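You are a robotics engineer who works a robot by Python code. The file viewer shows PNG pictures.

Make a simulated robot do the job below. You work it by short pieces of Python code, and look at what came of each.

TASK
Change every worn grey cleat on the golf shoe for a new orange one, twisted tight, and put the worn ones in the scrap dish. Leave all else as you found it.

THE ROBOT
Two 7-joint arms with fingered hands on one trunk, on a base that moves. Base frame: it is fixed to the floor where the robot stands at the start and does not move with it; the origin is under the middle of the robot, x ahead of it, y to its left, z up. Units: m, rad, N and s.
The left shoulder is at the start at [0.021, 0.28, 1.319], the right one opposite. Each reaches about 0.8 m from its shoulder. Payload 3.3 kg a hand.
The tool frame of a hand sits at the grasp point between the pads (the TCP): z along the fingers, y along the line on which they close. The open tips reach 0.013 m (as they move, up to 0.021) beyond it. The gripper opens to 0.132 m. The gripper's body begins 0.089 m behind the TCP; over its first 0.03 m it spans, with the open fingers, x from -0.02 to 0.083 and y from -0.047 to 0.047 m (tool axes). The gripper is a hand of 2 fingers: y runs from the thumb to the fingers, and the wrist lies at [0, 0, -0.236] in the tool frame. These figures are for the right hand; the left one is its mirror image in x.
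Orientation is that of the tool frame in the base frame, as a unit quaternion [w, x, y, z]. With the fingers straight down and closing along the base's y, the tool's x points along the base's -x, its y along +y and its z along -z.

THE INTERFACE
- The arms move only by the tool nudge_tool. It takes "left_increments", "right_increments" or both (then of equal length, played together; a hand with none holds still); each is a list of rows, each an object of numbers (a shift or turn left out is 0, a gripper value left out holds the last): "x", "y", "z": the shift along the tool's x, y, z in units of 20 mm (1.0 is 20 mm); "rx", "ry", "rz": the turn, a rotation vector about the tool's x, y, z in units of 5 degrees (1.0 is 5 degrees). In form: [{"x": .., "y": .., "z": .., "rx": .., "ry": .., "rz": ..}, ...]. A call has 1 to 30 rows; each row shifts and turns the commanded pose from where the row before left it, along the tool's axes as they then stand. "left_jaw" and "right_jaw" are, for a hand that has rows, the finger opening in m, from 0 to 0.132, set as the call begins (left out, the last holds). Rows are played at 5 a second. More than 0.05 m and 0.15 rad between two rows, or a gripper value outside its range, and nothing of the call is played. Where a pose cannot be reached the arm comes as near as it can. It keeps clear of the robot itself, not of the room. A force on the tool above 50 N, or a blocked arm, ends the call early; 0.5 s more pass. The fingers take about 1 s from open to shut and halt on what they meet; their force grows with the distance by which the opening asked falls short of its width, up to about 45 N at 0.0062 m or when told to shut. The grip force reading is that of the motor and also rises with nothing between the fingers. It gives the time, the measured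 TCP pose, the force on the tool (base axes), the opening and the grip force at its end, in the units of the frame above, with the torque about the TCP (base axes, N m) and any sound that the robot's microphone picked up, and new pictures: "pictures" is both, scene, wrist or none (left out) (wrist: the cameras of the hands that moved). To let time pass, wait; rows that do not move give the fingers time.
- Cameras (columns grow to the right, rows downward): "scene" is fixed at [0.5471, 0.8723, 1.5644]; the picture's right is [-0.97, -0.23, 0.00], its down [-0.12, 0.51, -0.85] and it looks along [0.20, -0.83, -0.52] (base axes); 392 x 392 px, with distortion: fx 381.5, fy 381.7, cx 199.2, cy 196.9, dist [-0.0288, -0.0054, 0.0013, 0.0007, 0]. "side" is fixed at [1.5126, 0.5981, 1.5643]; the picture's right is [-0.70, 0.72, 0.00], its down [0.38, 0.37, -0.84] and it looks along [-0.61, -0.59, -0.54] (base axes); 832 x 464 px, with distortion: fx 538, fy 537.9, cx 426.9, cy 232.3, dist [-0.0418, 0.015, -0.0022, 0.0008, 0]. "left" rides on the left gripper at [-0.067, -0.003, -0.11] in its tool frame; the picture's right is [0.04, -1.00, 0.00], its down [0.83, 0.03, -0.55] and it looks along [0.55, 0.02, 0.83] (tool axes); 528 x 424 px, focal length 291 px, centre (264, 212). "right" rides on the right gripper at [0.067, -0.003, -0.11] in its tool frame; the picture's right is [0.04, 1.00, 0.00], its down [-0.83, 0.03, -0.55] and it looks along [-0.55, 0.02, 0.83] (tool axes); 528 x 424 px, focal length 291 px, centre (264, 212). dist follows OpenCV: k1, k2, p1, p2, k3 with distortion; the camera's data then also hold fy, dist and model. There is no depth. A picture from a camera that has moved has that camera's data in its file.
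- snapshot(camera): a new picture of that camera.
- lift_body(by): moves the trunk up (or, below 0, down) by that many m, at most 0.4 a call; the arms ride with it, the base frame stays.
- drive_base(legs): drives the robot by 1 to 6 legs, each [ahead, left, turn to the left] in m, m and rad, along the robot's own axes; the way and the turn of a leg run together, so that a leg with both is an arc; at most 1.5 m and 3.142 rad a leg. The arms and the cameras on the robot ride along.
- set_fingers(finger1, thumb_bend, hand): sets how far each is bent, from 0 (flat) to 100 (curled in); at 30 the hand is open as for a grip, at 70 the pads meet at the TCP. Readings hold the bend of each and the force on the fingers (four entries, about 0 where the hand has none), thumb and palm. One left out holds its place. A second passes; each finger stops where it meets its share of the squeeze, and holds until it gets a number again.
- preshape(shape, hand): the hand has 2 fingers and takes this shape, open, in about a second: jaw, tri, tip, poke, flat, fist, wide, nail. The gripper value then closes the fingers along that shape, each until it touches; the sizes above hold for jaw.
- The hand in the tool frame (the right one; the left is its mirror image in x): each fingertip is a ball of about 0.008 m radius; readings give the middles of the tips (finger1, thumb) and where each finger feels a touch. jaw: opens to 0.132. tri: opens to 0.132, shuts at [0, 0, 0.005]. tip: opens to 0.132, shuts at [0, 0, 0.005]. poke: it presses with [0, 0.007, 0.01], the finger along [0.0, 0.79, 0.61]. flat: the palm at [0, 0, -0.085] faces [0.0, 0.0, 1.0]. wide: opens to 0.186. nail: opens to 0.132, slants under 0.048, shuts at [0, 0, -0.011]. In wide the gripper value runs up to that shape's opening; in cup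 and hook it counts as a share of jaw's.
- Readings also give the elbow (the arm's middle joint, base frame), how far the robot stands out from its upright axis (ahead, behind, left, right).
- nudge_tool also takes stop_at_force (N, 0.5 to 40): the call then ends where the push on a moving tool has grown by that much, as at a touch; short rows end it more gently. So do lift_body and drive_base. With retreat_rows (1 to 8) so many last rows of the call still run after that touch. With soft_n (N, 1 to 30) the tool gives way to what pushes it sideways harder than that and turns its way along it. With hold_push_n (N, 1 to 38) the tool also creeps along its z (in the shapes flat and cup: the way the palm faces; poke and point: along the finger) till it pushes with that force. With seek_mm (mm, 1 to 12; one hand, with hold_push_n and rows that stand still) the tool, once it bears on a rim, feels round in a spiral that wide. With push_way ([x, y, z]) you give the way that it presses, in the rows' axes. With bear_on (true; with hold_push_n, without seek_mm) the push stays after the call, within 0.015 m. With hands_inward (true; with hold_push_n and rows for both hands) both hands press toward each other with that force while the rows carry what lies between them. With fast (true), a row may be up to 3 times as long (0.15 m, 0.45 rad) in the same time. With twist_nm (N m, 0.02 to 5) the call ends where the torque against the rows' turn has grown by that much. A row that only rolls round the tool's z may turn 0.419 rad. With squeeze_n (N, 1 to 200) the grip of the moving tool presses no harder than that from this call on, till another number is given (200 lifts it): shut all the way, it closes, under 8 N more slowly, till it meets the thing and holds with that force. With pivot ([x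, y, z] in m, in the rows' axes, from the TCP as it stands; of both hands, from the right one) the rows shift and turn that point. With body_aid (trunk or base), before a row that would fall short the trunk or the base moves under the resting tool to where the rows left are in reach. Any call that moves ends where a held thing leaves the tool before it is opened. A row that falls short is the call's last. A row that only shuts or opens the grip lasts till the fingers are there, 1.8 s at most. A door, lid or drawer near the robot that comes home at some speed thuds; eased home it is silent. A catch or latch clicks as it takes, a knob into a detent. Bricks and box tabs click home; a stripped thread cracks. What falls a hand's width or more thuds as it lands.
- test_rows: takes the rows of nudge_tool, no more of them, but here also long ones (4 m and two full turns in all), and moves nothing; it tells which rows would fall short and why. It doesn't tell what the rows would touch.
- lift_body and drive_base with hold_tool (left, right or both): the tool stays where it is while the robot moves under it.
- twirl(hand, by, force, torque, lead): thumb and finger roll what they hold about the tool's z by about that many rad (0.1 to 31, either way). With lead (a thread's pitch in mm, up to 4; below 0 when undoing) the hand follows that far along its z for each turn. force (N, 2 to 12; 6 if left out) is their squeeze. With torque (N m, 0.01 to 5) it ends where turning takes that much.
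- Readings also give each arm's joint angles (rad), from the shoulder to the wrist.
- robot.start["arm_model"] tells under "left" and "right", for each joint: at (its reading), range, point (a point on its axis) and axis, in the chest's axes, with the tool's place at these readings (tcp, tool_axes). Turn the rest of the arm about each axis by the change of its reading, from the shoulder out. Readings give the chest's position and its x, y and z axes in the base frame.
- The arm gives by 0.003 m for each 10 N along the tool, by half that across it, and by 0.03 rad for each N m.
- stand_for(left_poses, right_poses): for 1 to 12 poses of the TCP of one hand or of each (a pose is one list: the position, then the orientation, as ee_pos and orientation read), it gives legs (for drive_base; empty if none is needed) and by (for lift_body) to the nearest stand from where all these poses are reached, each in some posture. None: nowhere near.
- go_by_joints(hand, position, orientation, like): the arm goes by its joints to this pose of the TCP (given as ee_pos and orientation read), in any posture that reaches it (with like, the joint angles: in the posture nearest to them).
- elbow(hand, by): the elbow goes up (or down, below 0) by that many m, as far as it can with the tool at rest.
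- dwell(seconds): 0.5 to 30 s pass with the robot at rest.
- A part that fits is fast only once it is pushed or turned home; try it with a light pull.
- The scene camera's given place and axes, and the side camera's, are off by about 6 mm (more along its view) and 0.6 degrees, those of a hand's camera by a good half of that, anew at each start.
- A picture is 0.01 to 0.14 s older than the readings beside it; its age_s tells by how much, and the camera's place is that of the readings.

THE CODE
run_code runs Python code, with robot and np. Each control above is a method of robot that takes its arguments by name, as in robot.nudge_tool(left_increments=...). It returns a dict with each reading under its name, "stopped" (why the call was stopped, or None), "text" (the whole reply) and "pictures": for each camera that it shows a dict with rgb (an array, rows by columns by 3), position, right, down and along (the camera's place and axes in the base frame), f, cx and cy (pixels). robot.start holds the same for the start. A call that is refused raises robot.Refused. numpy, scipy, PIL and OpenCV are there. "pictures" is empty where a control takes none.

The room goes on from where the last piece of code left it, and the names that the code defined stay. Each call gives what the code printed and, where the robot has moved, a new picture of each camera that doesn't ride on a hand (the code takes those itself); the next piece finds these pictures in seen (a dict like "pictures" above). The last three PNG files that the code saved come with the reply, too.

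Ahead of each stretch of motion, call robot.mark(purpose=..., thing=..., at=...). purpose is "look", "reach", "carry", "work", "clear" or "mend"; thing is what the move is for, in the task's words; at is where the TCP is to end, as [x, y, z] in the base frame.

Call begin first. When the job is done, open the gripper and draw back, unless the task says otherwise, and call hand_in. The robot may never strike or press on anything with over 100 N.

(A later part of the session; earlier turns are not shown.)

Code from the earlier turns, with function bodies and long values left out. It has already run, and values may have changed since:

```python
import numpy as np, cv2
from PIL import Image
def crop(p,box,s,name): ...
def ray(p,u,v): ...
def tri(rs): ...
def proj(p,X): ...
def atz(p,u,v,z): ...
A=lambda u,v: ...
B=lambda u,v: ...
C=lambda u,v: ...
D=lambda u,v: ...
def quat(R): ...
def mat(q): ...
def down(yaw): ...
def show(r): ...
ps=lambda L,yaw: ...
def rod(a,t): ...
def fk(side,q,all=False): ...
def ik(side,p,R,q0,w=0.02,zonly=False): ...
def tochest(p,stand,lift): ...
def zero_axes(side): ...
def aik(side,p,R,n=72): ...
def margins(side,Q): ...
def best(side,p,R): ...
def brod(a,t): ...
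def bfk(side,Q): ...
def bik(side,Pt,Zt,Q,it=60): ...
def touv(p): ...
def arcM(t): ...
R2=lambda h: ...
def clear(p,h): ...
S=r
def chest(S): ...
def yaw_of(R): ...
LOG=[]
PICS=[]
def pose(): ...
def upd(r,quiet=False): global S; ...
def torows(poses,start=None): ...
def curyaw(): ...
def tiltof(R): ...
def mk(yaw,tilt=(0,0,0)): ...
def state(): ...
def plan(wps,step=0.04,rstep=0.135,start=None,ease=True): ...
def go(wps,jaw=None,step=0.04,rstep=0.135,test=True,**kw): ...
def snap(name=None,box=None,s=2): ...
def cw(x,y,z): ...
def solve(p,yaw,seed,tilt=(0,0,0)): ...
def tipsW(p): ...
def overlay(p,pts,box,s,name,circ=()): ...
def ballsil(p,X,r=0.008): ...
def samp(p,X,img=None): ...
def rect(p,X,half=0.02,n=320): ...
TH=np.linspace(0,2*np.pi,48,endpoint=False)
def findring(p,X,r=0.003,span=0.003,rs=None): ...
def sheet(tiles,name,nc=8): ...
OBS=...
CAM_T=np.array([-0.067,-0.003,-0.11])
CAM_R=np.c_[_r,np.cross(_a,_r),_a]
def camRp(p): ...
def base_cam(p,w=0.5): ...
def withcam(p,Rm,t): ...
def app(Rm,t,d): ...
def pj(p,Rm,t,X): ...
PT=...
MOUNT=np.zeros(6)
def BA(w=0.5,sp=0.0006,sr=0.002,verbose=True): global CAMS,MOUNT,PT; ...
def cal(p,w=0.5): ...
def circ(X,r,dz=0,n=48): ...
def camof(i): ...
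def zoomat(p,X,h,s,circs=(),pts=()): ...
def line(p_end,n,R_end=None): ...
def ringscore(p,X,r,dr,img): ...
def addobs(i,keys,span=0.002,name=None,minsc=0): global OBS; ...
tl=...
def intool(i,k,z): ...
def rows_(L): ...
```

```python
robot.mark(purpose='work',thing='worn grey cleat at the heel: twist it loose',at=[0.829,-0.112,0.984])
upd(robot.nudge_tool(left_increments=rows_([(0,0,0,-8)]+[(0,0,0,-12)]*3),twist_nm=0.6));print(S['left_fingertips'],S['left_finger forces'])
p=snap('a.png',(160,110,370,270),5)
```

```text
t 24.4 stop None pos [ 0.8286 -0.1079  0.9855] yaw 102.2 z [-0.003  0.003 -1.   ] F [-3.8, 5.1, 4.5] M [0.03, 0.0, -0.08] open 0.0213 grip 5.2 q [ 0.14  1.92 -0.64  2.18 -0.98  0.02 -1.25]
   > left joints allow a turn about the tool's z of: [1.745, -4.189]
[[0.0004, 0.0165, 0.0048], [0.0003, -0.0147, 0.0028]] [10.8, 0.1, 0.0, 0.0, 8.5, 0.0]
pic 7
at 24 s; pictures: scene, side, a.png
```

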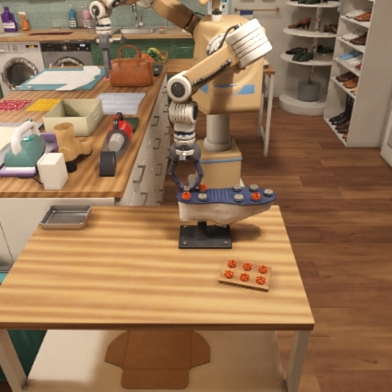

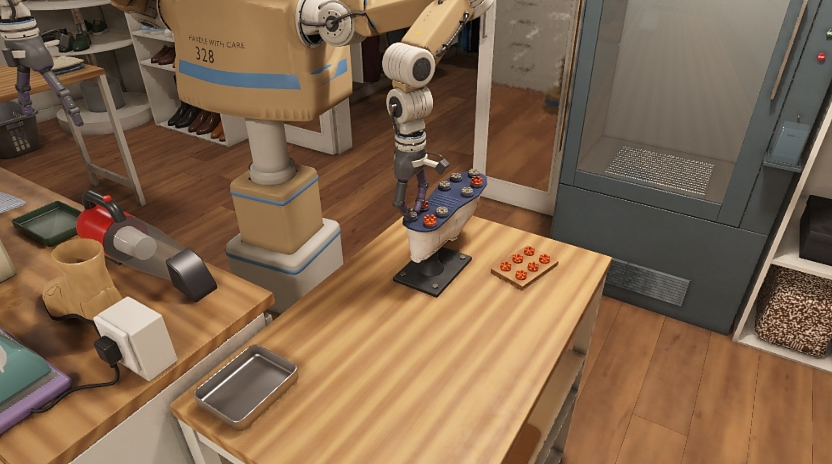

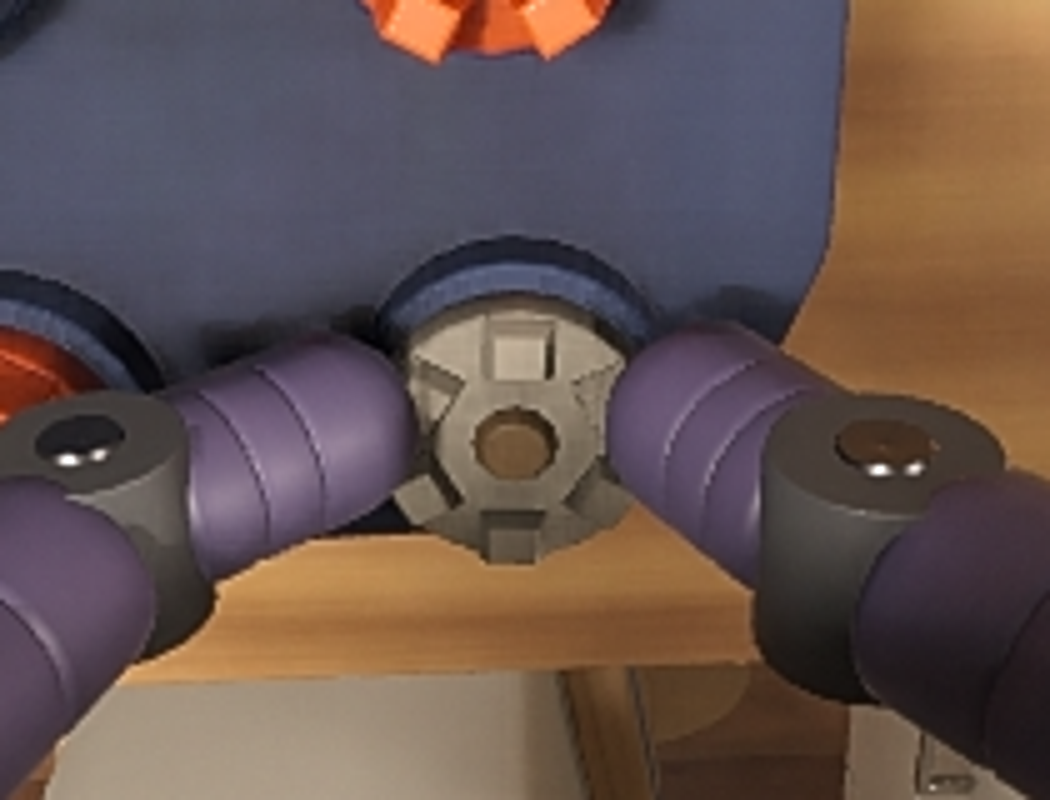

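```python
robot.mark(purpose='mend',thing='worn grey cleat at the heel: centre the pinch again',at=[0.829,-0.112,0.983])
upd(robot.nudge_tool(left_increments=rows_([(0,0,0,0)]),left_jaw=0.033));print(S['left_fingertips'],S['left_finger forces'])
p=snap('a.png',(160,110,370,270),5);crop(p,(0,0,528,424),2,'b.png')
tl=addobs(6,['g1','o1','o2','g2'])+addobs(7,['g1','o1','o2','g2'])+addobs(8,['g1','o1','o2','g2','n1','n2','n3','n4','n5','n6']);sheet(tl,'c.png')
```

```text
t 26.5 stop None pos [ 0.828  -0.1066  0.9857] yaw 102.3 z [-0.003  0.003 -1.   ] F [0.4, 0.1, -0.2] M [0.02, 0.0, -0.02] open 0.0336 grip 0.0 q [ 0.14  1.92 -0.64  2.18 -0.98  0.02 -1.25]
   > left joints allow a turn about the tool's z of: [1.745, -4.189]
[[-0.0001, 0.0235, 0.0046], [0.0001, -0.0249, 0.0053]] [0.0, 0.0, 0.0, 0.0, 0.0, 0.1]
pic 8
at 26 s; pictures: scene, side, a.png, b.png, c.png
```

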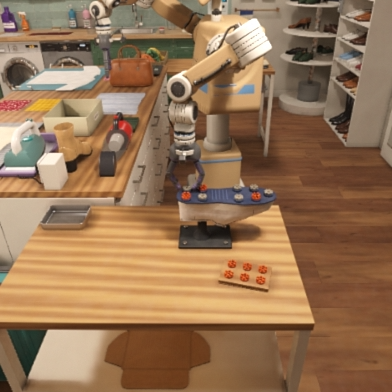

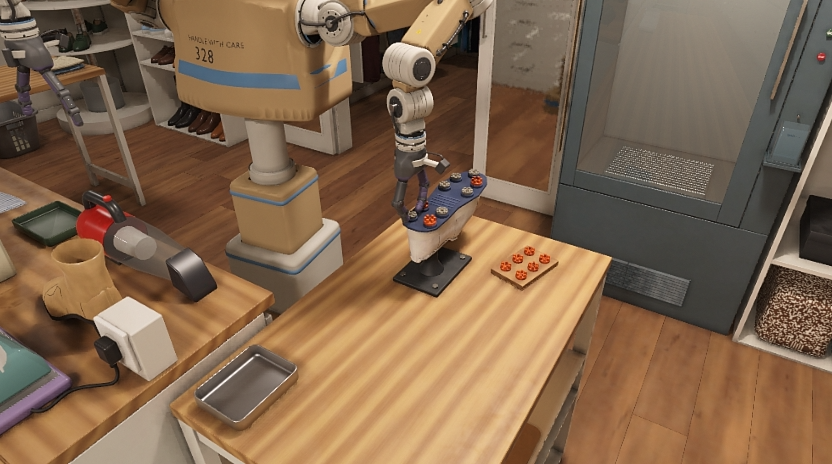

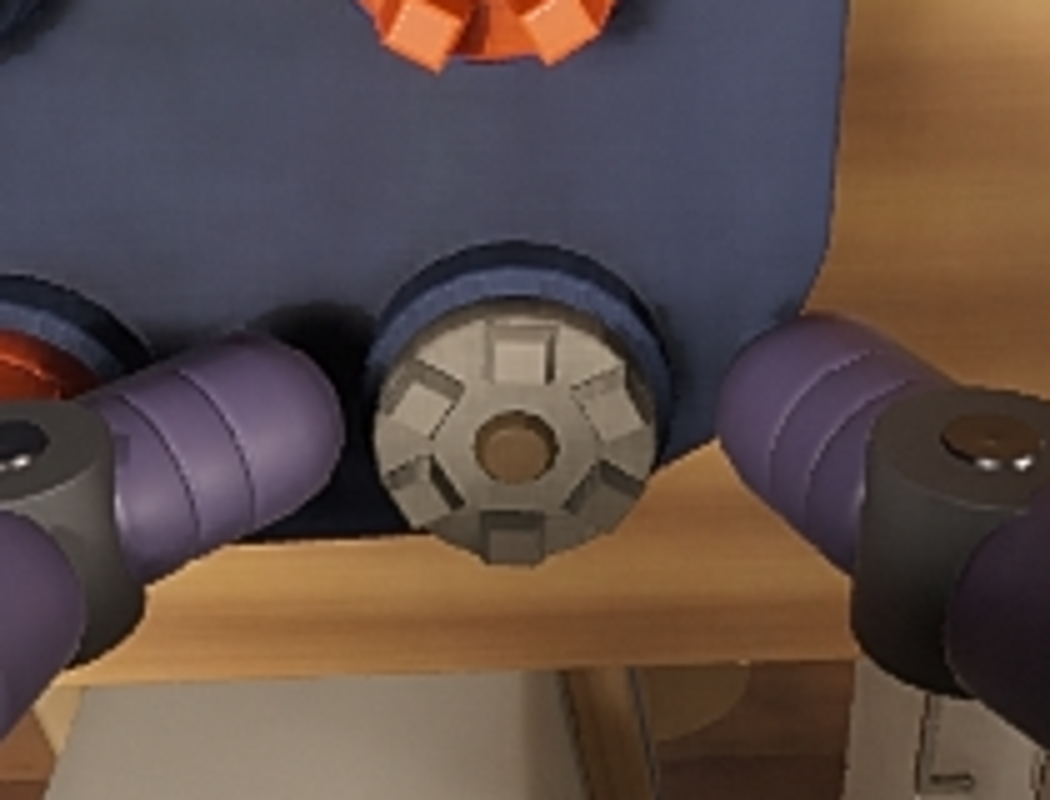

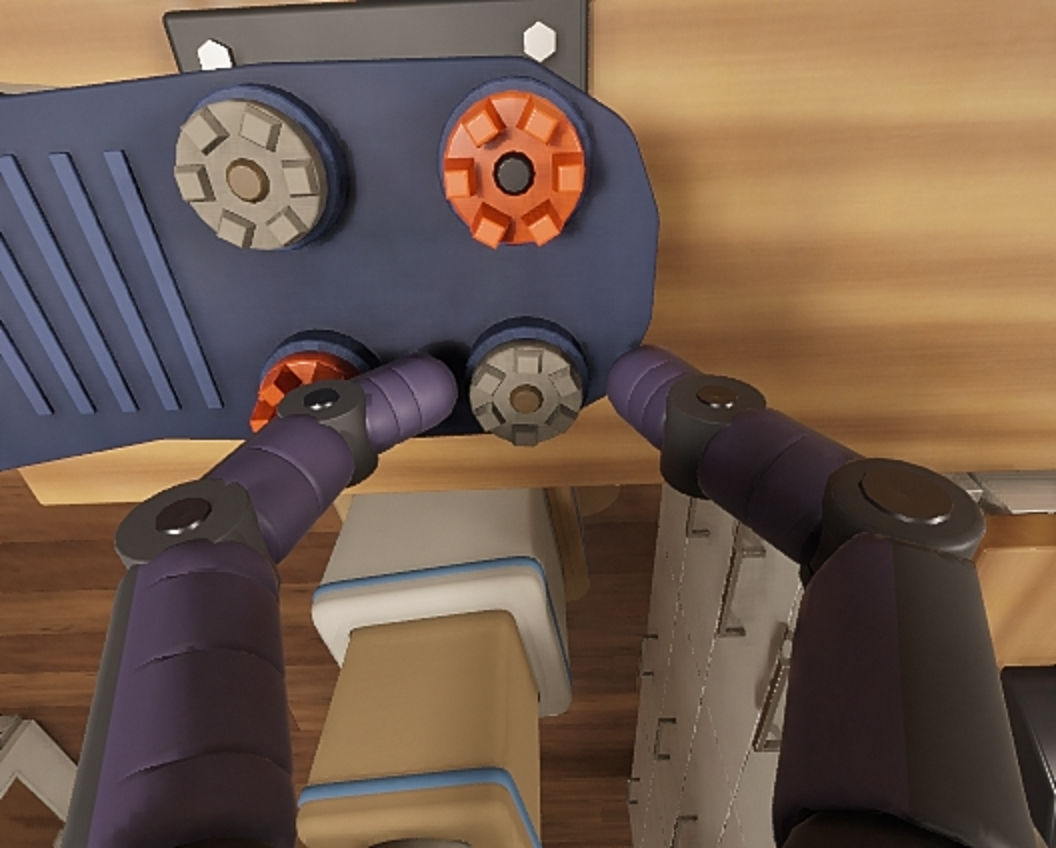

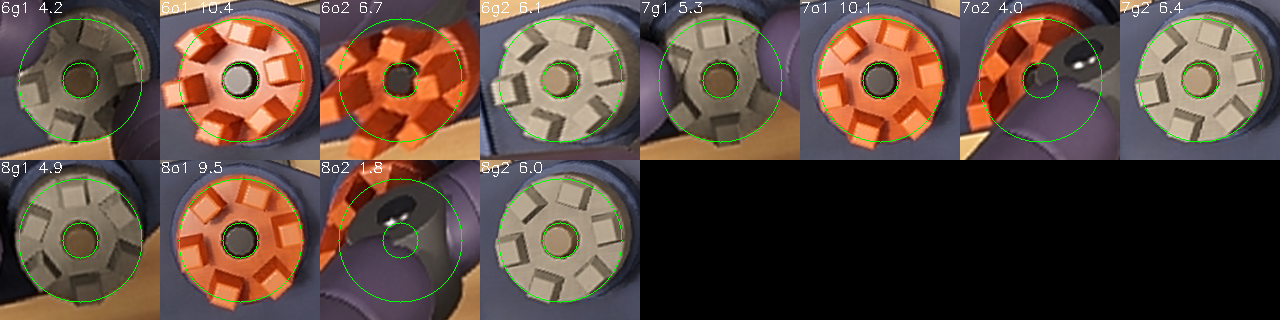

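```python
OBS=[o for o in OBS if not(o[0] in(7,8) and o[1]=='o2')]
ZPRIOR=[('g1',0.9790,0.0015)]
BA()
for i in(5,6,7,8): print(i,*[a.round(4) for a in intool(i,'g1',PT['g1'][2])])
# radial brightness profiles of the near side, to find rim and boss edges in views of different slant
for i,k in[(8,'g1'),(8,'o1'),(8,'g2'),(5,'g1'),(4,'o2'),(3,'g2')]:
    p=camof(i);X=PT[k];d=p['position']-X;h=d[2];L=np.linalg.norm(d[:2]);print(i,k,'slant tan',round(L/h,3))
T=[]
for i,k,h,s in[(8,'g1',40,6),(8,'o1',48,5),(8,'g2',48,5)]:
    p=camof(i);X=PT[k]
    T.append(np.vstack([zoomat(p,X,h,s),zoomat(p,X,h,s,[circ(X,0.0125,-0.001),circ(X,0.0125,-0.005),circ(X,0.014,-0.008),circ(X,0.014,-0.0125)])]))
Image.fromarray(np.hstack(T)).save('a.png')
```

```text
cost 22.2 n 169 mount [-0.0044  0.0053 -0.0028 -0.0008  0.0007  0.0036] sd [0.003  0.0028 0.0035 0.0005 0.0005 0.0009]
 cam scene [ 3.8 -4.4  3.6 -2.1 -0.8 -1.5] rms 0.21 15
 cam side [-4.7  2.4  3.  -1.2  0.1 -3.1] rms 0.3 15
 cam right [-2.7  1.6 -0.8 -0.   0.8 -2.5] rms 0.23 15
 cam 0 [-0.7  0.  -0.7 -0.   0.7  0.2] rms 0.2 4
 cam 1 [ 0.2 -0.2  0.1  0.2  0.2 -0.2] rms 0.09 11
 cam 2 [-0.3  0.5 -0.8 -0.5  0.   0.5] rms 0.31 7
 cam 3 [-0.7 -0.7  1.4 -0.4 -0.1  0.2] rms 0.19 6
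 cam 4 [ 0.6  0.9 -0.3  0.6 -0.6 -0.5] rms 0.13 4
 cam 5 [ 0.  -0.4 -0.4 -0.2  0.2 -0.3] rms 0.17 4
 cam 6 [ 0.5 -0.  -0.5 -0.2 -0.   0.1] rms 0.14 4
 cam 7 [ 0.2 -0.5  0.3 -0.2 -0.1 -0. ] rms 0.08 3
 cam 8 [-1.1  0.6  0.4  0.5  0.8  0.6] rms 0.08 3
  g6 [ 0.5805 -0.1439  0.9801] [1.5 1.3 1. ]
  g5 [ 0.6266 -0.1622  0.9802] [1.1 1.  0.9]
  g3 [ 0.6778 -0.1526  0.9801] [0.9 0.8 0.9]
  g4 [ 0.6641 -0.094   0.9801] [1.5 1.2 1. ]
  g2 [ 0.7704 -0.0752  0.98  ] [0.6 0.5 0.9]
  g1 [ 0.829  -0.1122  0.9799] [0.4 0.5 0.8]
  n3 [0.5691 0.0309 0.8232] [1.5 1.2 1.6]
  n6 [0.5709 0.0756 0.8232] [1.8 1.6 1.6]
  n2 [0.6143 0.0292 0.8232] [1.3 1.  1.6]
  n5 [0.6158 0.074  0.8232] [1.5 1.1 1.6]
  n1 [0.6593 0.0271 0.8232] [1.2 0.9 1.6]
  n4 [0.6609 0.0722 0.8232] [1.3 1.1 1.6]
  o1 [ 0.8183 -0.0653  0.9799] [0.4 0.5 0.8]
  o2 [ 0.7819 -0.1235  0.9808] [0.6 0.6 0.9]
  o3 [ 0.6149 -0.1074  0.9803] [1.5 1.2 1. ]
5 [ 0.8296 -0.1123  0.9799] [ 0.0002  0.0009 -0.0013]
6 [ 0.8286 -0.1118  0.9799] [ 0.0004 -0.0001  0.0029]
7 [ 0.8288 -0.1118  0.9799] [0.0039 0.0006 0.0056]
8 [ 0.8283 -0.1109  0.9799] [0.0043 0.0006 0.0058]
8 g1 slant tan 0.606
8 o1 slant tan 0.185
8 g2 slant tan 0.494
5 g1 slant tan 0.614
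4 o2 slant tan 0.891
3 g2 slant tan 0.594
at 26 s; pictures: a.png
```

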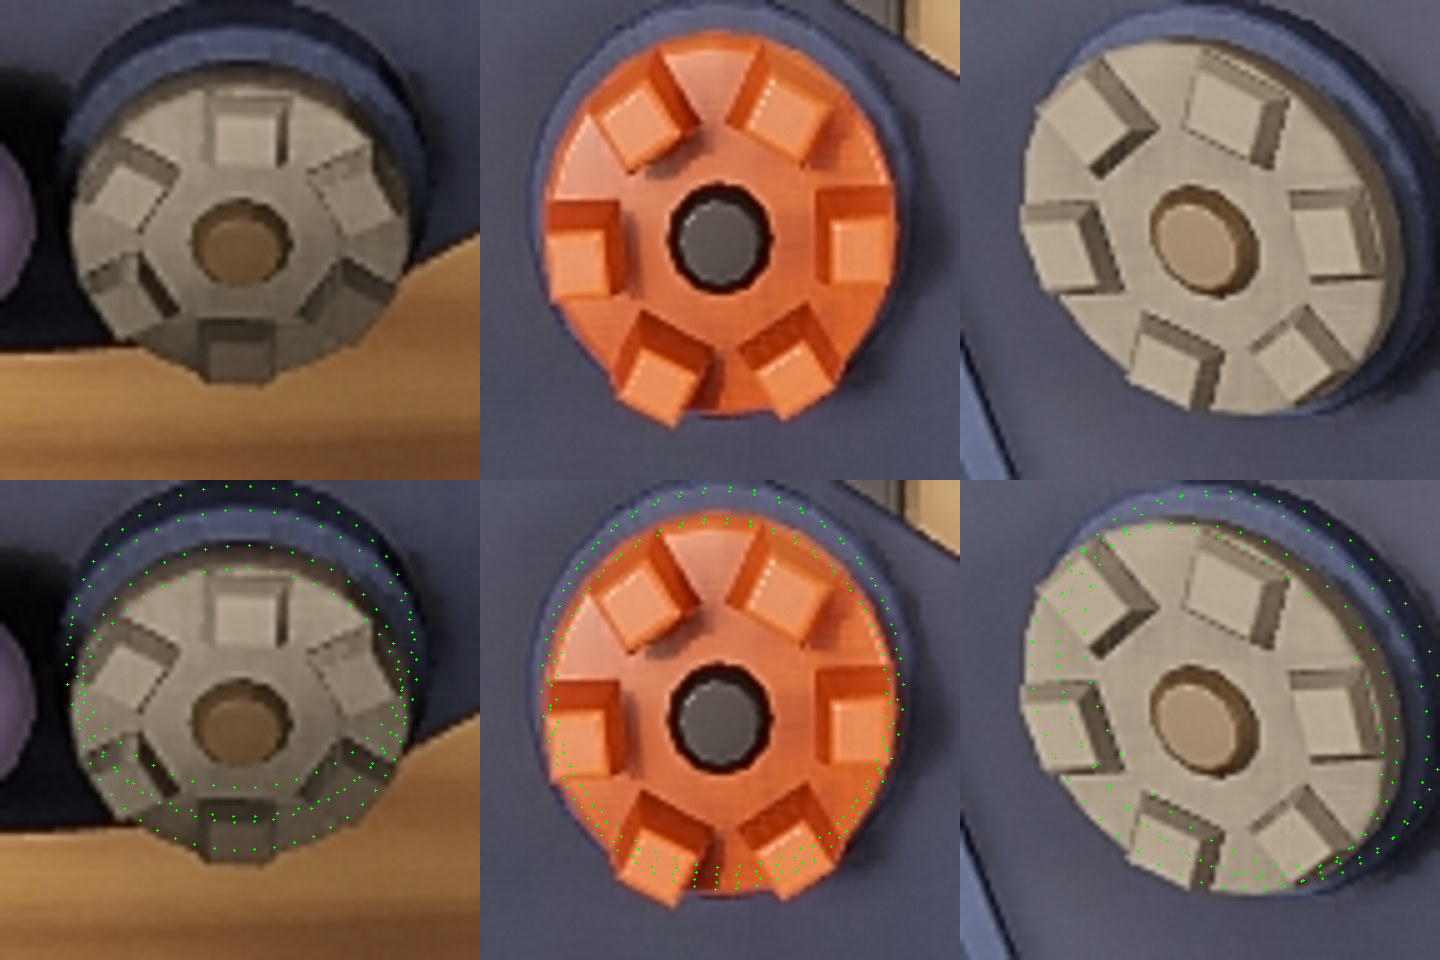

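```python
upd(robot.nudge_tool(left_increments=rows_([(0.0022,0.0005,0.0019,0)]*2),stop_at_force=4))
p=snap();addobs(len(PICS)-1,['g1','o1','g2']);print(*[a.round(4) for a in intool(len(PICS)-1,'g1',0.9795)])
crop(p,(160,110,370,270),5,'a.png')
```

```text
t 27.6 stop stopped in row 2 (left hand): the force on the tool changed by as much as was asked; the commanded pose now lies on the row's line, as far along as the tool got pos [ 0.8304 -0.1132  0.9834] yaw 102.2 z [-0.004  0.001 -1.   ] F [2.1, 0.2, 1.4] M [-0.02, 0.06, 0.06] open 0.0308 grip 0.1 q [ 0.13  1.91 -0.62  2.19 -0.99  0.   -1.23]
   > left joints allow a turn about the tool's z of: [1.745, -4.189]
   > stopped in row 2 (left hand): the force on the tool changed by as much as was asked; the commanded pose now lies on the row's line, as far along as the tool got
pic 9
[ 0.8285 -0.1119  0.9795] [-0.0017  0.0016  0.0039]
at 28 s; pictures: scene, side, a.png
```

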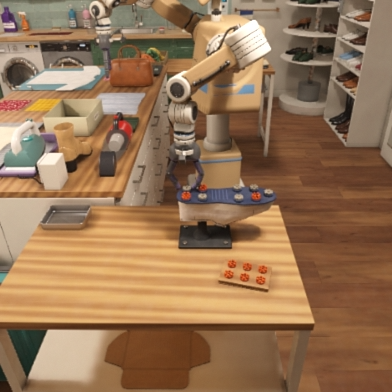

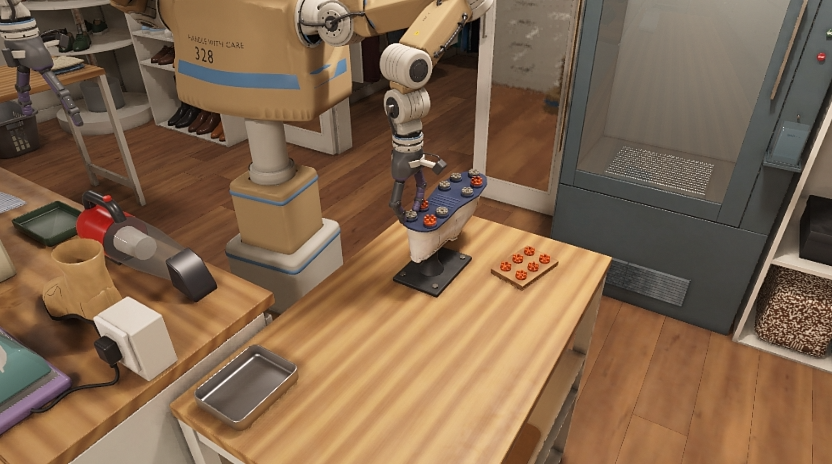

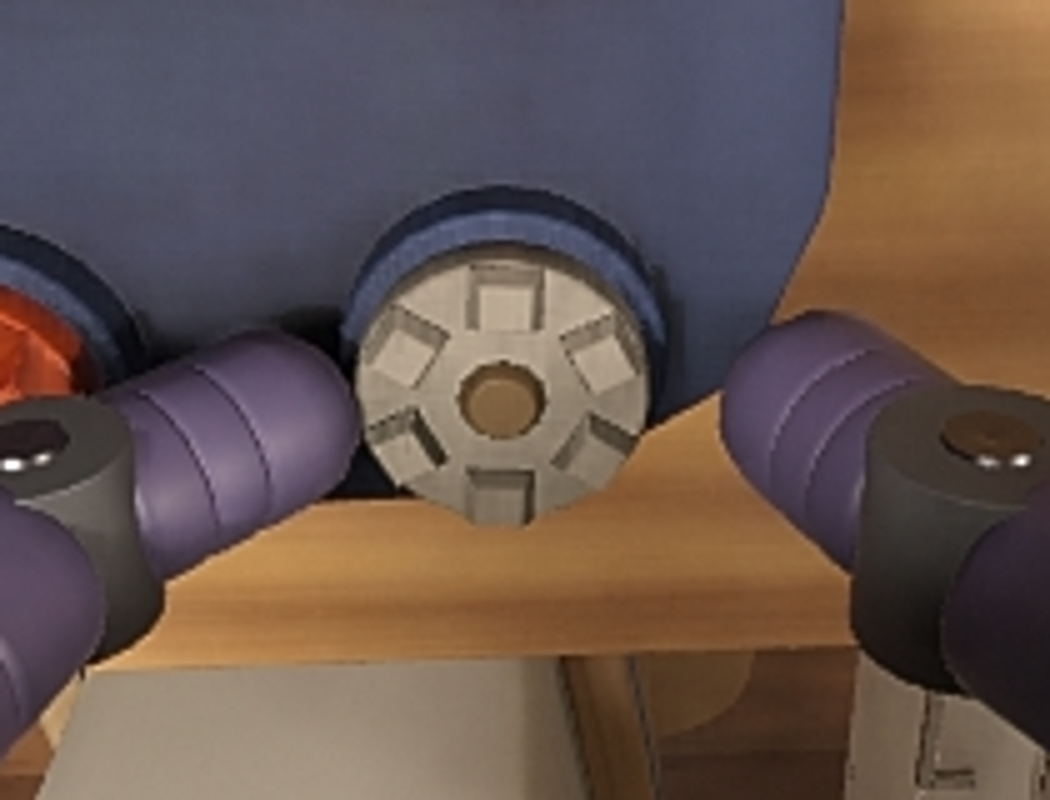

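```python
for L in LOG[2:]:
    c0,Rc=chest(L);p,R=fk('left',np.array(L['left_joint angles']));p=Rc@p+c0
    print(L['time_s'],np.round(L['left_ee_pos'],4),((p-L['left_ee_pos'])*1e3).round(1),L['left_joint angles'],L['chest position'],L['left_bend'],L['left_opening'])
print(LOG[-1]['text'])
sd_=robot.snapshot(camera='side')['pictures']['side'];sc_=robot.snapshot(camera='scene')['pictures']['scene']
im=Image.new('RGB',(1440,720));im.paste(Image.fromarray(sd_['rgb']).crop((385,175,445,235)).resize((720,720),Image.BICUBIC),(0,0));im.paste(Image.fromarray(sc_['rgb']).crop((165,155,225,215)).resize((720,720),Image.BICUBIC),(720,0));im.save('a.png')
```

```text
16.4 [ 0.8245 -0.1132  1.0253] [-6.7 -2.2  0.8] [0.192, 2.07, -0.642, 2.255, -0.942, 0.131, -1.984] [0.8364, -0.6561, 1.3175] [55.0, 47.0] 0.0609
17.2 [ 0.8245 -0.113   1.0256] [-6.3 -2.   0.7] [0.192, 2.07, -0.641, 2.253, -0.942, 0.133, -1.984] [0.8364, -0.6561, 1.3175] [57.0, 57.0] 0.0432
18.5 [ 0.8282 -0.114   0.9904] [-4.8  0.1  1. ] [0.112, 1.962, -0.632, 2.211, -0.932, 0.023, -2.005] [0.8364, -0.6559, 1.3175] [59.0, 58.0] 0.0371
21.0 [ 0.8305 -0.1126  0.9786] [-5.1 -0.5  1.9] [0.075, 1.916, -0.6, 2.183, -0.955, 0.0, -2.005] [0.8365, -0.6561, 1.3175] [59.0, 58.0] 0.0378
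21.7 [ 0.8284 -0.1116  0.9823] [-4.7 -0.8  2.5] [0.087, 1.934, -0.611, 2.187, -0.949, 0.016, -2.007] [0.8365, -0.6561, 1.3175] [59.0, 58.0] 0.0381
23.1 [ 0.8287 -0.1114  0.9828] [-4.2 -0.9  2.4] [0.087, 1.934, -0.609, 2.187, -0.949, 0.016, -2.007] [0.8366, -0.6562, 1.3175] [65.0, 64.0] 0.0219
24.4 [ 0.8286 -0.1079  0.9855] [-4.3 -2.2  2.9] [0.141, 1.92, -0.635, 2.182, -0.981, 0.017, -1.25] [0.8371, -0.656, 1.3193] [65.0, 64.0] 0.0213
26.5 [ 0.828  -0.1066  0.9857] [-3.  -3.5  1. ] [0.143, 1.923, -0.641, 2.176, -0.977, 0.023, -1.255] [0.8388, -0.6575, 1.3172] [60.0, 60.0] 0.0336
27.6 [ 0.8304 -0.1132  0.9834] [-2.8 -3.2  1.1] [0.134, 1.909, -0.625, 2.194, -0.988, 0.005, -1.234] [0.8393, -0.6579, 1.3172] [61.0, 60.0] 0.0308
time_s: 27.6
left_ee_pos: [0.8304, -0.1132, 0.9834]
left_orientation: [0.001, 0.778, -0.628, -0.002]
left_force: [2.1, 0.2, 1.4]
left_moment: [-0.02, 0.06, 0.06]
left_opening: 0.0308
left_grip_force: 0.1
left_shape: tip
left_bend: [61.0, 60.0]
left_finger forces: [3.0, 0.0, 0.0, 0.0, 0.1, 0.0]
left_fingertips: [[-0.0001, 0.0233, 0.0059], [0.0001, -0.0249, 0.0053]]
left_touch: [[0.0001, 0.0397, -0.0004], -]
left_joint angles: [0.134, 1.909, -0.625, 2.194, -0.988, 0.005, -1.234]
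left_elbow: [0.6619, -0.1261, 1.4011]
right_ee_pos: [1.3065, -0.6344, 1.1939]
right_orientation: [0.0, -0.186, 0.983, -0.001]
right_force: [-0.5, -0.1, 0.7]
right_moment: [-0.03, -0.02, 0.02]
right_opening: 0.1318
right_grip_force: 0.0
right_shape: jaw
right_bend: [30.0, 30.0]
right_finger forces: [0.0, 0.0, 0.0, 0.0, 0.1, 0.0]
right_fingertips: [[-0.0001, 0.074, 0.0052], [-0.0001, -0.0749, 0.0056]]
right_joint angles: [2.206, 0.04, -2.059, 1.138, -1.461, 0.752, 0.979]
right_elbow: [1.1782, -0.8113, 1.48]
left joints allow a turn about the tool's z of: [1.745, -4.189]
trunk travel left (down, up): [-0.6, 0.161]
robot x, y, heading: [0.8347, -0.665, 0.377]
stands out: [0.498, 0.294, 0.632, 0.342]
chest position: [0.8393, -0.6579, 1.3172]
chest axes: [[0.9311, 0.3647, -0.0081], [-0.3648, 0.9311, -0.0016], [0.007, 0.0045, 1.0]]
stopped in row 2 (left hand): the force on the tool changed by as much as was asked; the commanded pose now lies on the row's line, as far along as the tool got
at 28 s; pictures: a.png
```

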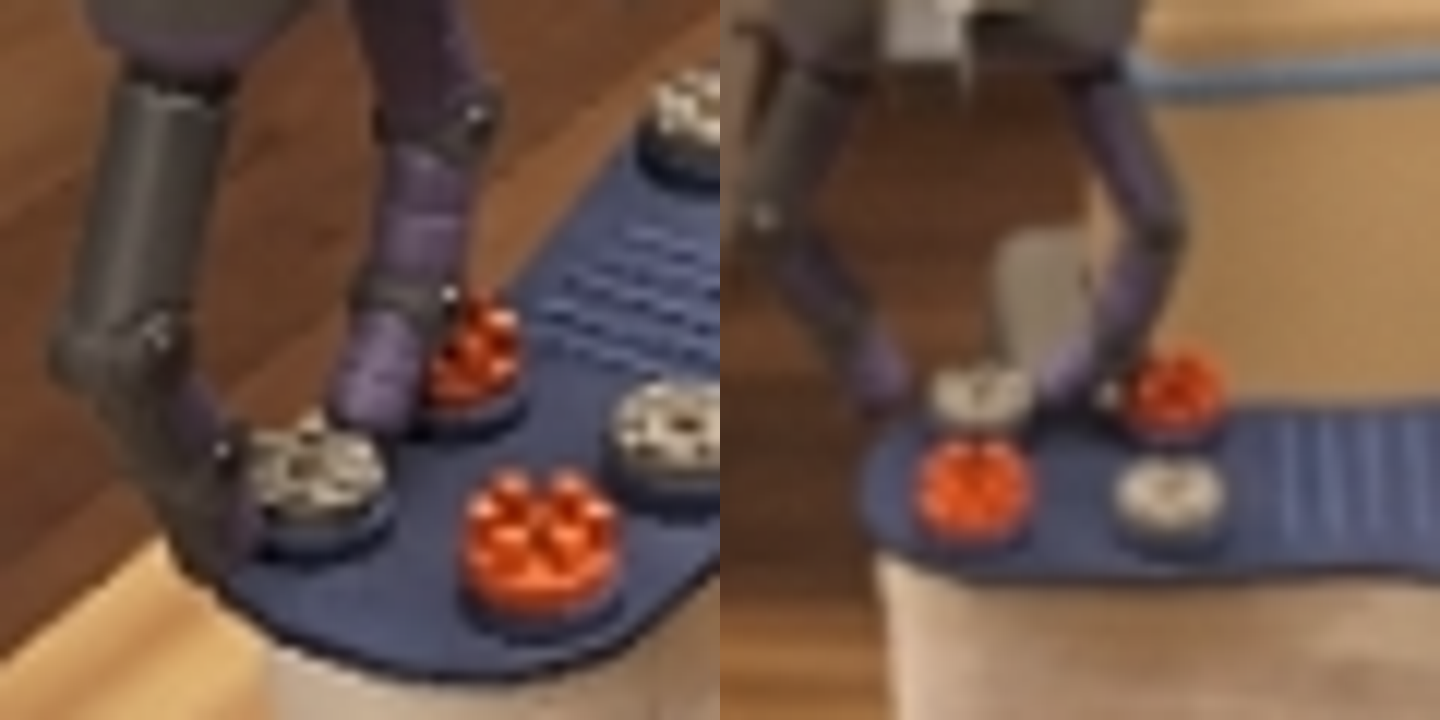

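```python
for L in LOG[4:]:
    print(L['time_s'],[l for l in L['text'].split('\n') if l.startswith(('left_touch','left_finger','chest axes','robot x'))],L.get('left_touch'))
```

```text
18.5 ['left_finger forces: [0.0, 0.1, 0.0, 0.1, 0.0, 0.1]', 'left_fingertips: [[-0.0002, 0.026, 0.0052], [-0.0003, -0.027, 0.0038]]', 'robot x, y, heading: [0.8347, -0.665, 0.377]', 'chest axes: [[0.9311, 0.3648, -0.0079], [-0.3648, 0.9311, -0.002], [0.0066, 0.0048, 1.0]]'] None
21.0 ['left_finger forces: [1.2, 0.0, 0.0, 0.0, 0.0, 0.2]', 'left_fingertips: [[-0.0002, 0.026, 0.0052], [-0.0003, -0.027, 0.0038]]', 'left_touch: [[-0.0007, 0.0262, 0.0142], -]', 'robot x, y, heading: [0.8347, -0.665, 0.377]', 'chest axes: [[0.9311, 0.3648, -0.0079], [-0.3648, 0.9311, -0.0019], [0.0067, 0.0046, 1.0]]'] [[-0.0007, 0.0262, 0.0142], None]
21.7 ['left_finger forces: [0.0, 0.1, 0.1, 0.1, 0.0, 0.0]', 'left_fingertips: [[0.0003, 0.0271, 0.0045], [-0.0003, -0.027, 0.0038]]', 'robot x, y, heading: [0.8347, -0.665, 0.377]', 'chest axes: [[0.9311, 0.3648, -0.0078], [-0.3648, 0.9311, -0.0019], [0.0066, 0.0046, 1.0]]'] None
23.1 ['left_finger forces: [15.4, 0.1, 0.0, 0.0, 15.7, 0.0]', 'left_fingertips: [[0.0004, 0.0165, 0.0048], [0.0003, -0.0167, 0.0038]]', 'left_touch: [[0.0006, 0.0129, 0.0058], [0.0005, -0.0117, 0.0055]]', 'robot x, y, heading: [0.8347, -0.665, 0.377]', 'chest axes: [[0.9311, 0.3648, -0.0079], [-0.3648, 0.9311, -0.0018], [0.0067, 0.0045, 1.0]]'] [[0.0006, 0.0129, 0.0058], [0.0005, -0.0117, 0.0055]]
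24.4 ['left_finger forces: [10.8, 0.1, 0.0, 0.0, 8.5, 0.0]', 'left_fingertips: [[0.0004, 0.0165, 0.0048], [0.0003, -0.0147, 0.0028]]', 'left_touch: [[0.0023, 0.0129, 0.0066], [0.0013, -0.0105, 0.0059]]', 'robot x, y, heading: [0.8347, -0.6649, 0.377]', 'chest axes: [[0.931, 0.3649, -0.0075], [-0.3649, 0.931, -0.0027], [0.006, 0.0052, 1.0]]'] [[0.0023, 0.0129, 0.0066], [0.0013, -0.0105, 0.0059]]
26.5 ['left_finger forces: [0.0, 0.0, 0.0, 0.0, 0.0, 0.1]', 'left_fingertips: [[-0.0001, 0.0235, 0.0046], [0.0001, -0.0249, 0.0053]]', 'robot x, y, heading: [0.8347, -0.6649, 0.377]', 'chest axes: [[0.9311, 0.3648, -0.0079], [-0.3648, 0.9311, -0.002], [0.0066, 0.0047, 1.0]]'] None
27.6 ['left_finger forces: [3.0, 0.0, 0.0, 0.0, 0.1, 0.0]', 'left_fingertips: [[-0.0001, 0.0233, 0.0059], [0.0001, -0.0249, 0.0053]]', 'left_touch: [[0.0001, 0.0397, -0.0004], -]', 'robot x, y, heading: [0.8347, -0.665, 0.377]', 'chest axes: [[0.9311, 0.3647, -0.0081], [-0.3648, 0.9311, -0.0016], [0.007, 0.0045, 1.0]]'] [[0.0001, 0.0397, -0.0004], None]
at 28 s; pictures: none, as the robot has not moved
```

```python
def upd(r,quiet=False):
    global S
    S={**S,'left_touch':None,**{k:v for k,v in r.items()}};LOG.append({k:v for k,v in r.items() if k!='pictures'})
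    if not quiet:
        p,R=pose()
        print('t',S['time_s'],'pos',p.round(4),'yaw %.1f'%state()[3],'z',R[:,2].round(3),'F',S['left_force'],'M',S['left_moment'],'open',S['left_opening'],'grip',S['left_grip_force'],'q',np.round(S['left_joint angles'],2),'chest',S['chest position'])
        if S['left_touch']: print('   touch',S['left_touch'],'tips',S['left_fingertips'],'ff',S['left_finger forces'][0],S['left_finger forces'][4])
        std=('time_s','left_','right_','trunk','robot x','stands','chest','left joints allow')
        for l in r['text'].split('\n'):
            if not l.startswith(std): print('   >',l)
    return r
robot.mark(purpose='mend',thing='worn grey cleat at the heel: pinch it again',at=[0.829,-0.112,0.985])
upd(robot.nudge_tool(left_increments=rows_([(-0.0012,0.0016,-0.0012,0),(0,0,0,0),(0,0,0,0),(0,0,0,0)]),left_jaw=0.0,squeeze_n=10))
p=snap();addobs(len(PICS)-1,['g1','o1','g2']);print(*[a.round(4) for a in intool(len(PICS)-1,'g1',0.9795)])
crop(p,(160,110,370,270),5,'a.png')
```

```text
t 28.8 pos [ 0.8279 -0.111   0.9835] yaw 102.3 z [-0.006  0.002 -1.   ] F [-1.3, -0.7, -0.6] M [0.01, 0.01, 0.02] open 0.0216 grip 9.9 q [ 0.14  1.92 -0.65  2.19 -0.97  0.01 -1.24] chest [0.8386, -0.6576, 1.3172]
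   touch [[-0.0002, 0.0115, 0.0071], [0.0009, -0.0129, 0.006]] tips [[0.0002, 0.017, 0.0055], [0.0001, -0.0193, 0.0043]] ff 7.9 7.5
pic 10
[ 0.8292 -0.1115  0.9795] [ 0.0008 -0.0012  0.004 ]
at 29 s; pictures: scene, side, a.png
```

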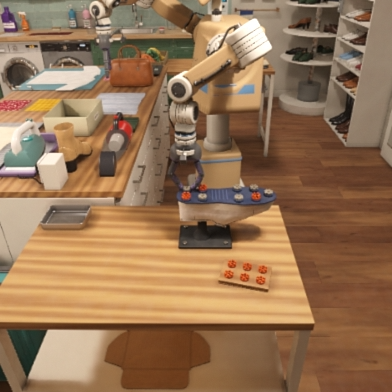

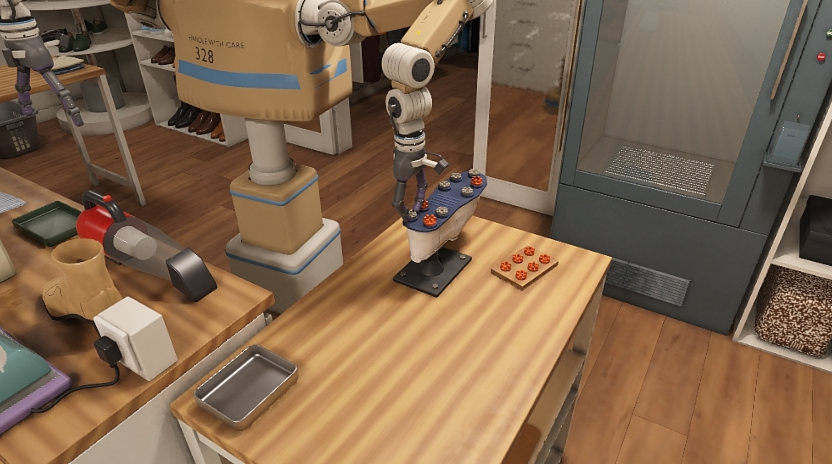

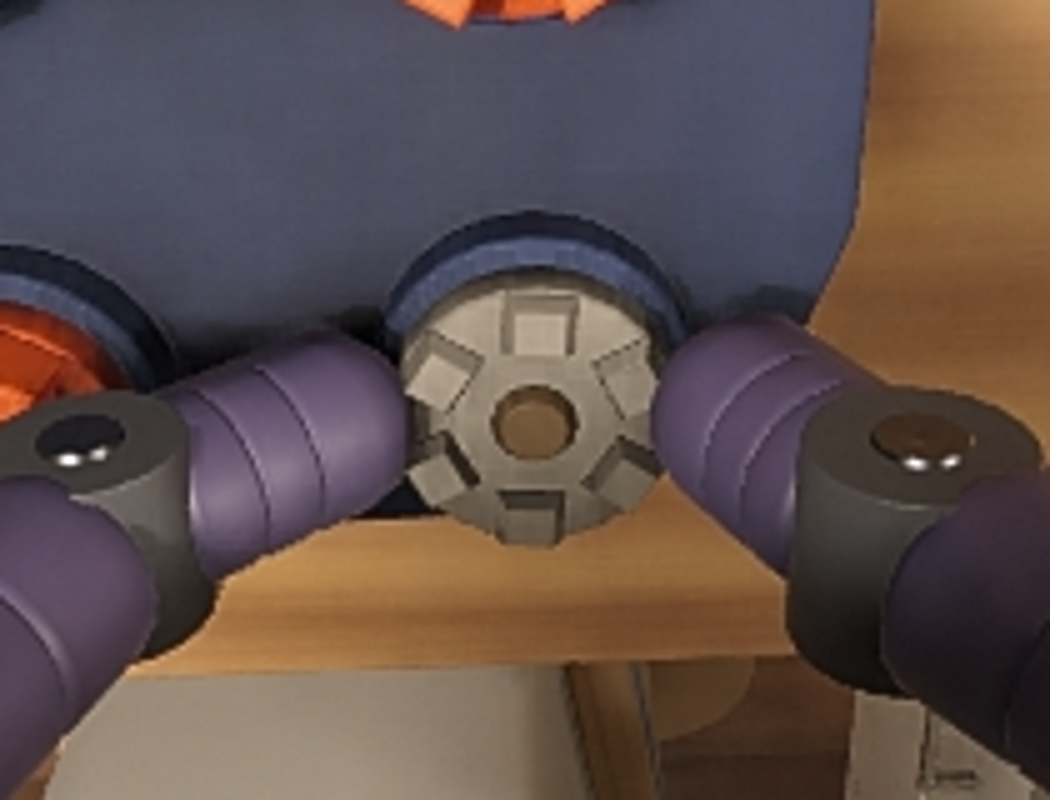

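```python
robot.mark(purpose='work',thing='worn grey cleat at the heel: twist it loose',at=[0.829,-0.112,0.985])
upd(robot.nudge_tool(left_increments=rows_([(0,0,-0.0003,-11.5)]*4),pivot=[0.0006,-0.001,0]))
p=snap();tl=addobs(len(PICS)-1,['g1','o1','g2']);print(*[a.round(4) for a in intool(len(PICS)-1,'g1',0.9795)])
crop(p,(160,110,370,270),5,'a.png');sheet(tl,'b.png',3)
```

```text
t 30.0 pos [ 0.8275 -0.1126  0.9852] yaw 148.1 z [-0.008  0.002 -1.   ] F [-2.0, 0.0, 0.0] M [-0.02, 0.02, -0.03] open 0.0209 grip 4.7 q [ 0.18  1.9  -0.65  2.2  -1.02  0.   -0.44] chest [0.8386, -0.6576, 1.3172]
   touch [[-0.0002, 0.0121, 0.0075], [0.0002, -0.0135, 0.0063]] tips [[0.0002, 0.017, 0.0055], [0.0001, -0.0193, 0.0043]] ff 3.6 3.1
pic 11
[ 0.8278 -0.1115  0.9795] [-0.0003 -0.0011  0.0057]
at 30 s; pictures: scene, side, a.png, b.png
```

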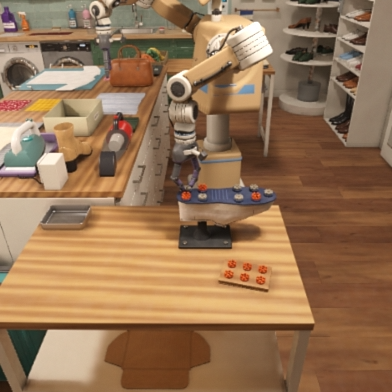

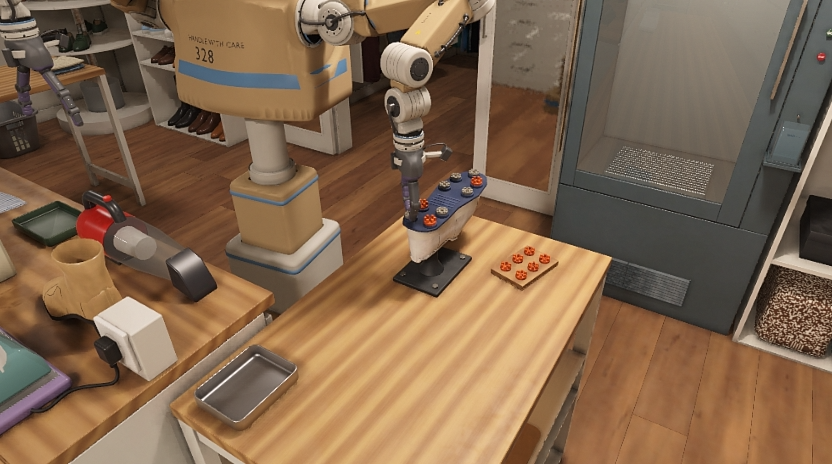

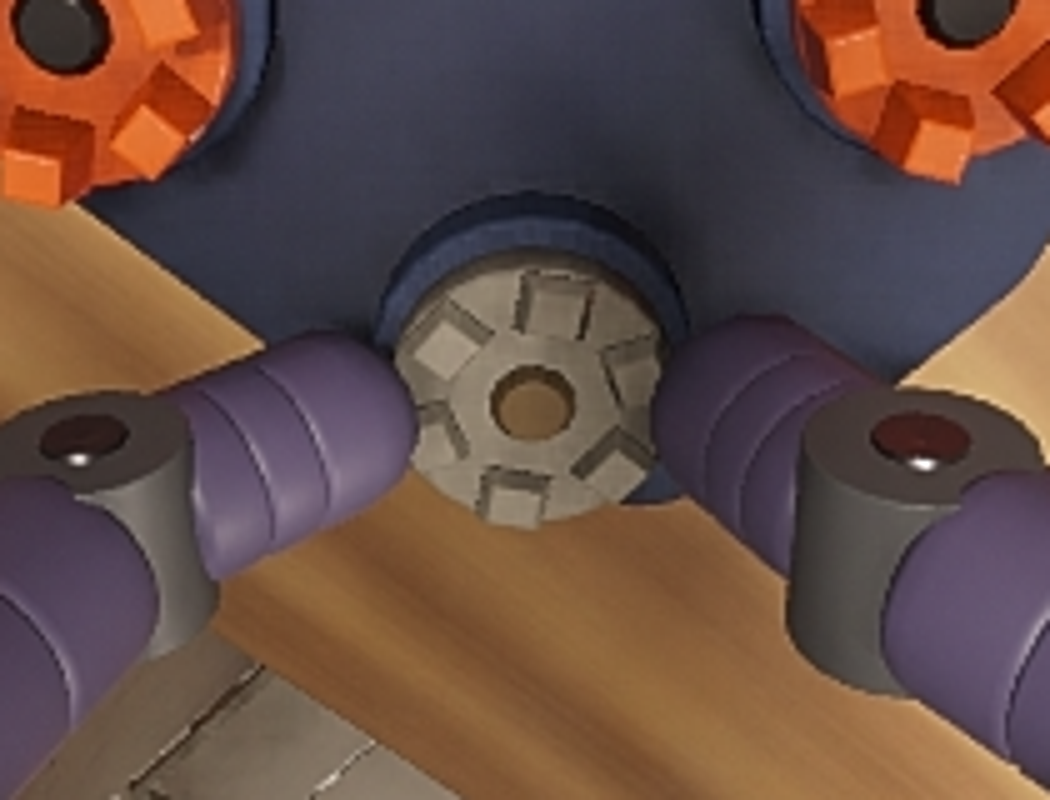

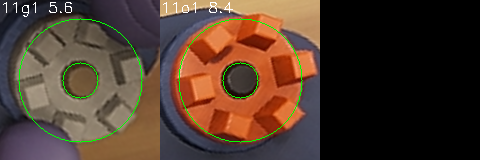

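```python
r=upd(robot.twirl(hand='left',by=-6.3,force=6,lead=-1.5))
p=snap();crop(p,(160,110,370,270),5,'a.png')
```

```text
t 38.9 pos [ 0.8283 -0.113   0.9919] yaw 328.3 z [-0.002 -0.001 -1.   ] F [1.4, 2.0, 1.7] M [0.03, -0.01, 0.01] open 0.0153 grip 4.0 q [ 0.34  1.87 -0.72  2.2  -1.12  0.02  2.7 ] chest [0.8391, -0.6574, 1.3172]
   touch [[0.0013, 0.0115, 0.0125], [-0.0001, -0.0126, 0.011]] tips [[0.0003, 0.0143, 0.0042], [0.0006, -0.0137, 0.004]] ff 3.2 0.4
   > fingers rolled: -3.142
   > strokes: 2
   > stopped: it has come off its thread and is still held
pic 12
at 39 s; pictures: scene, side, a.png
```

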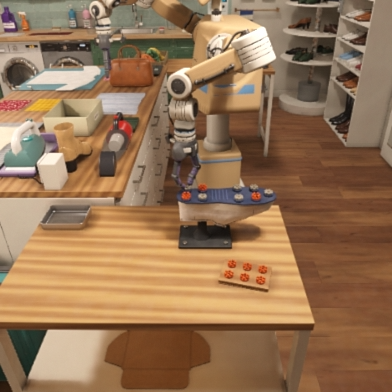

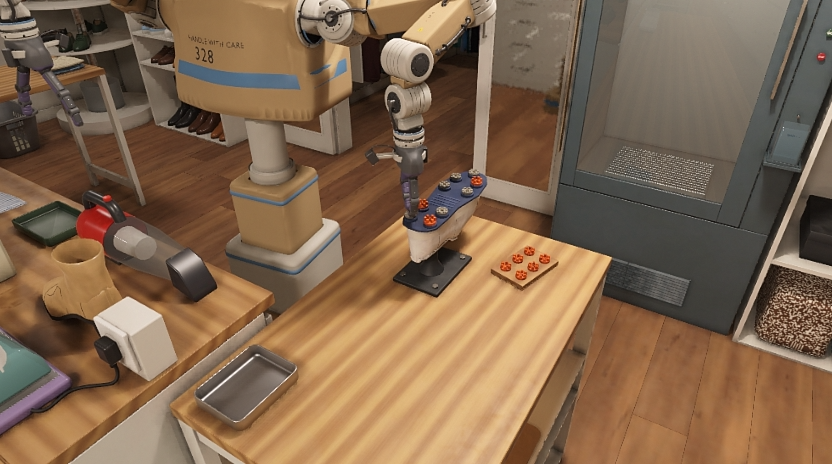

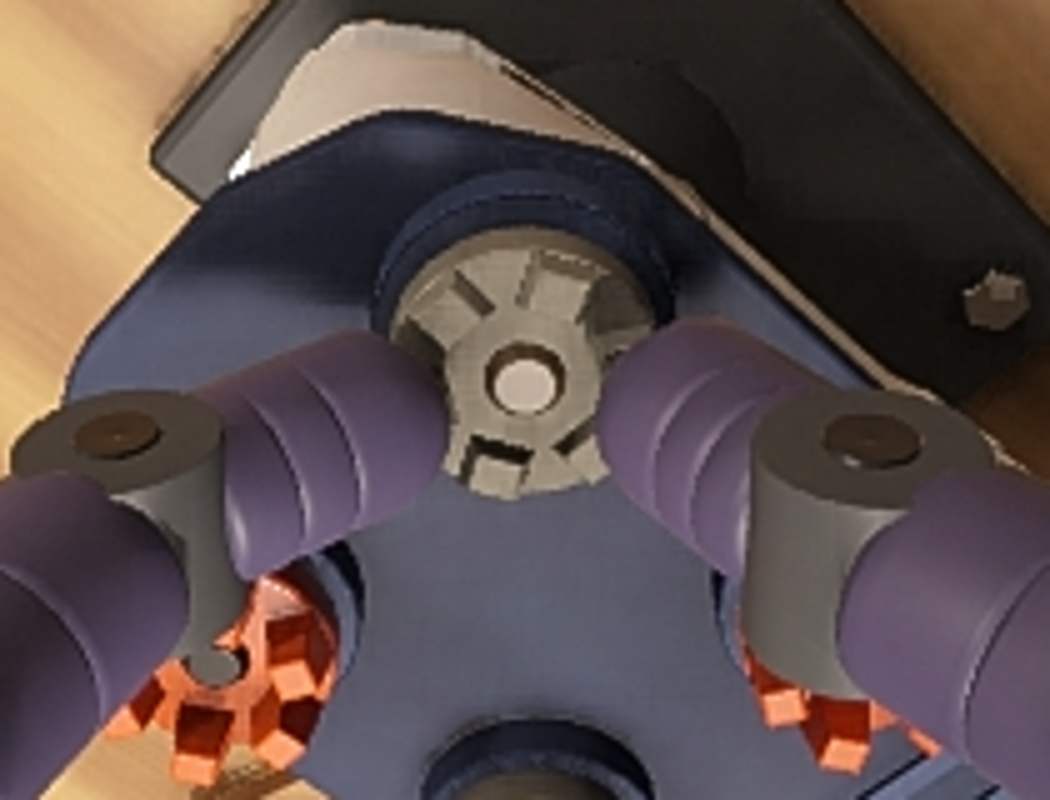

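```python
crop(PICS[12],(0,0,528,424),2,'a.png')
tl=addobs(11,['o2'],0.003)+addobs(12,['g1','g2','o2','g3','g4','o1'],0.002);sheet(tl,'b.png')
```

```text
at 39 s; pictures: a.png, b.png
```

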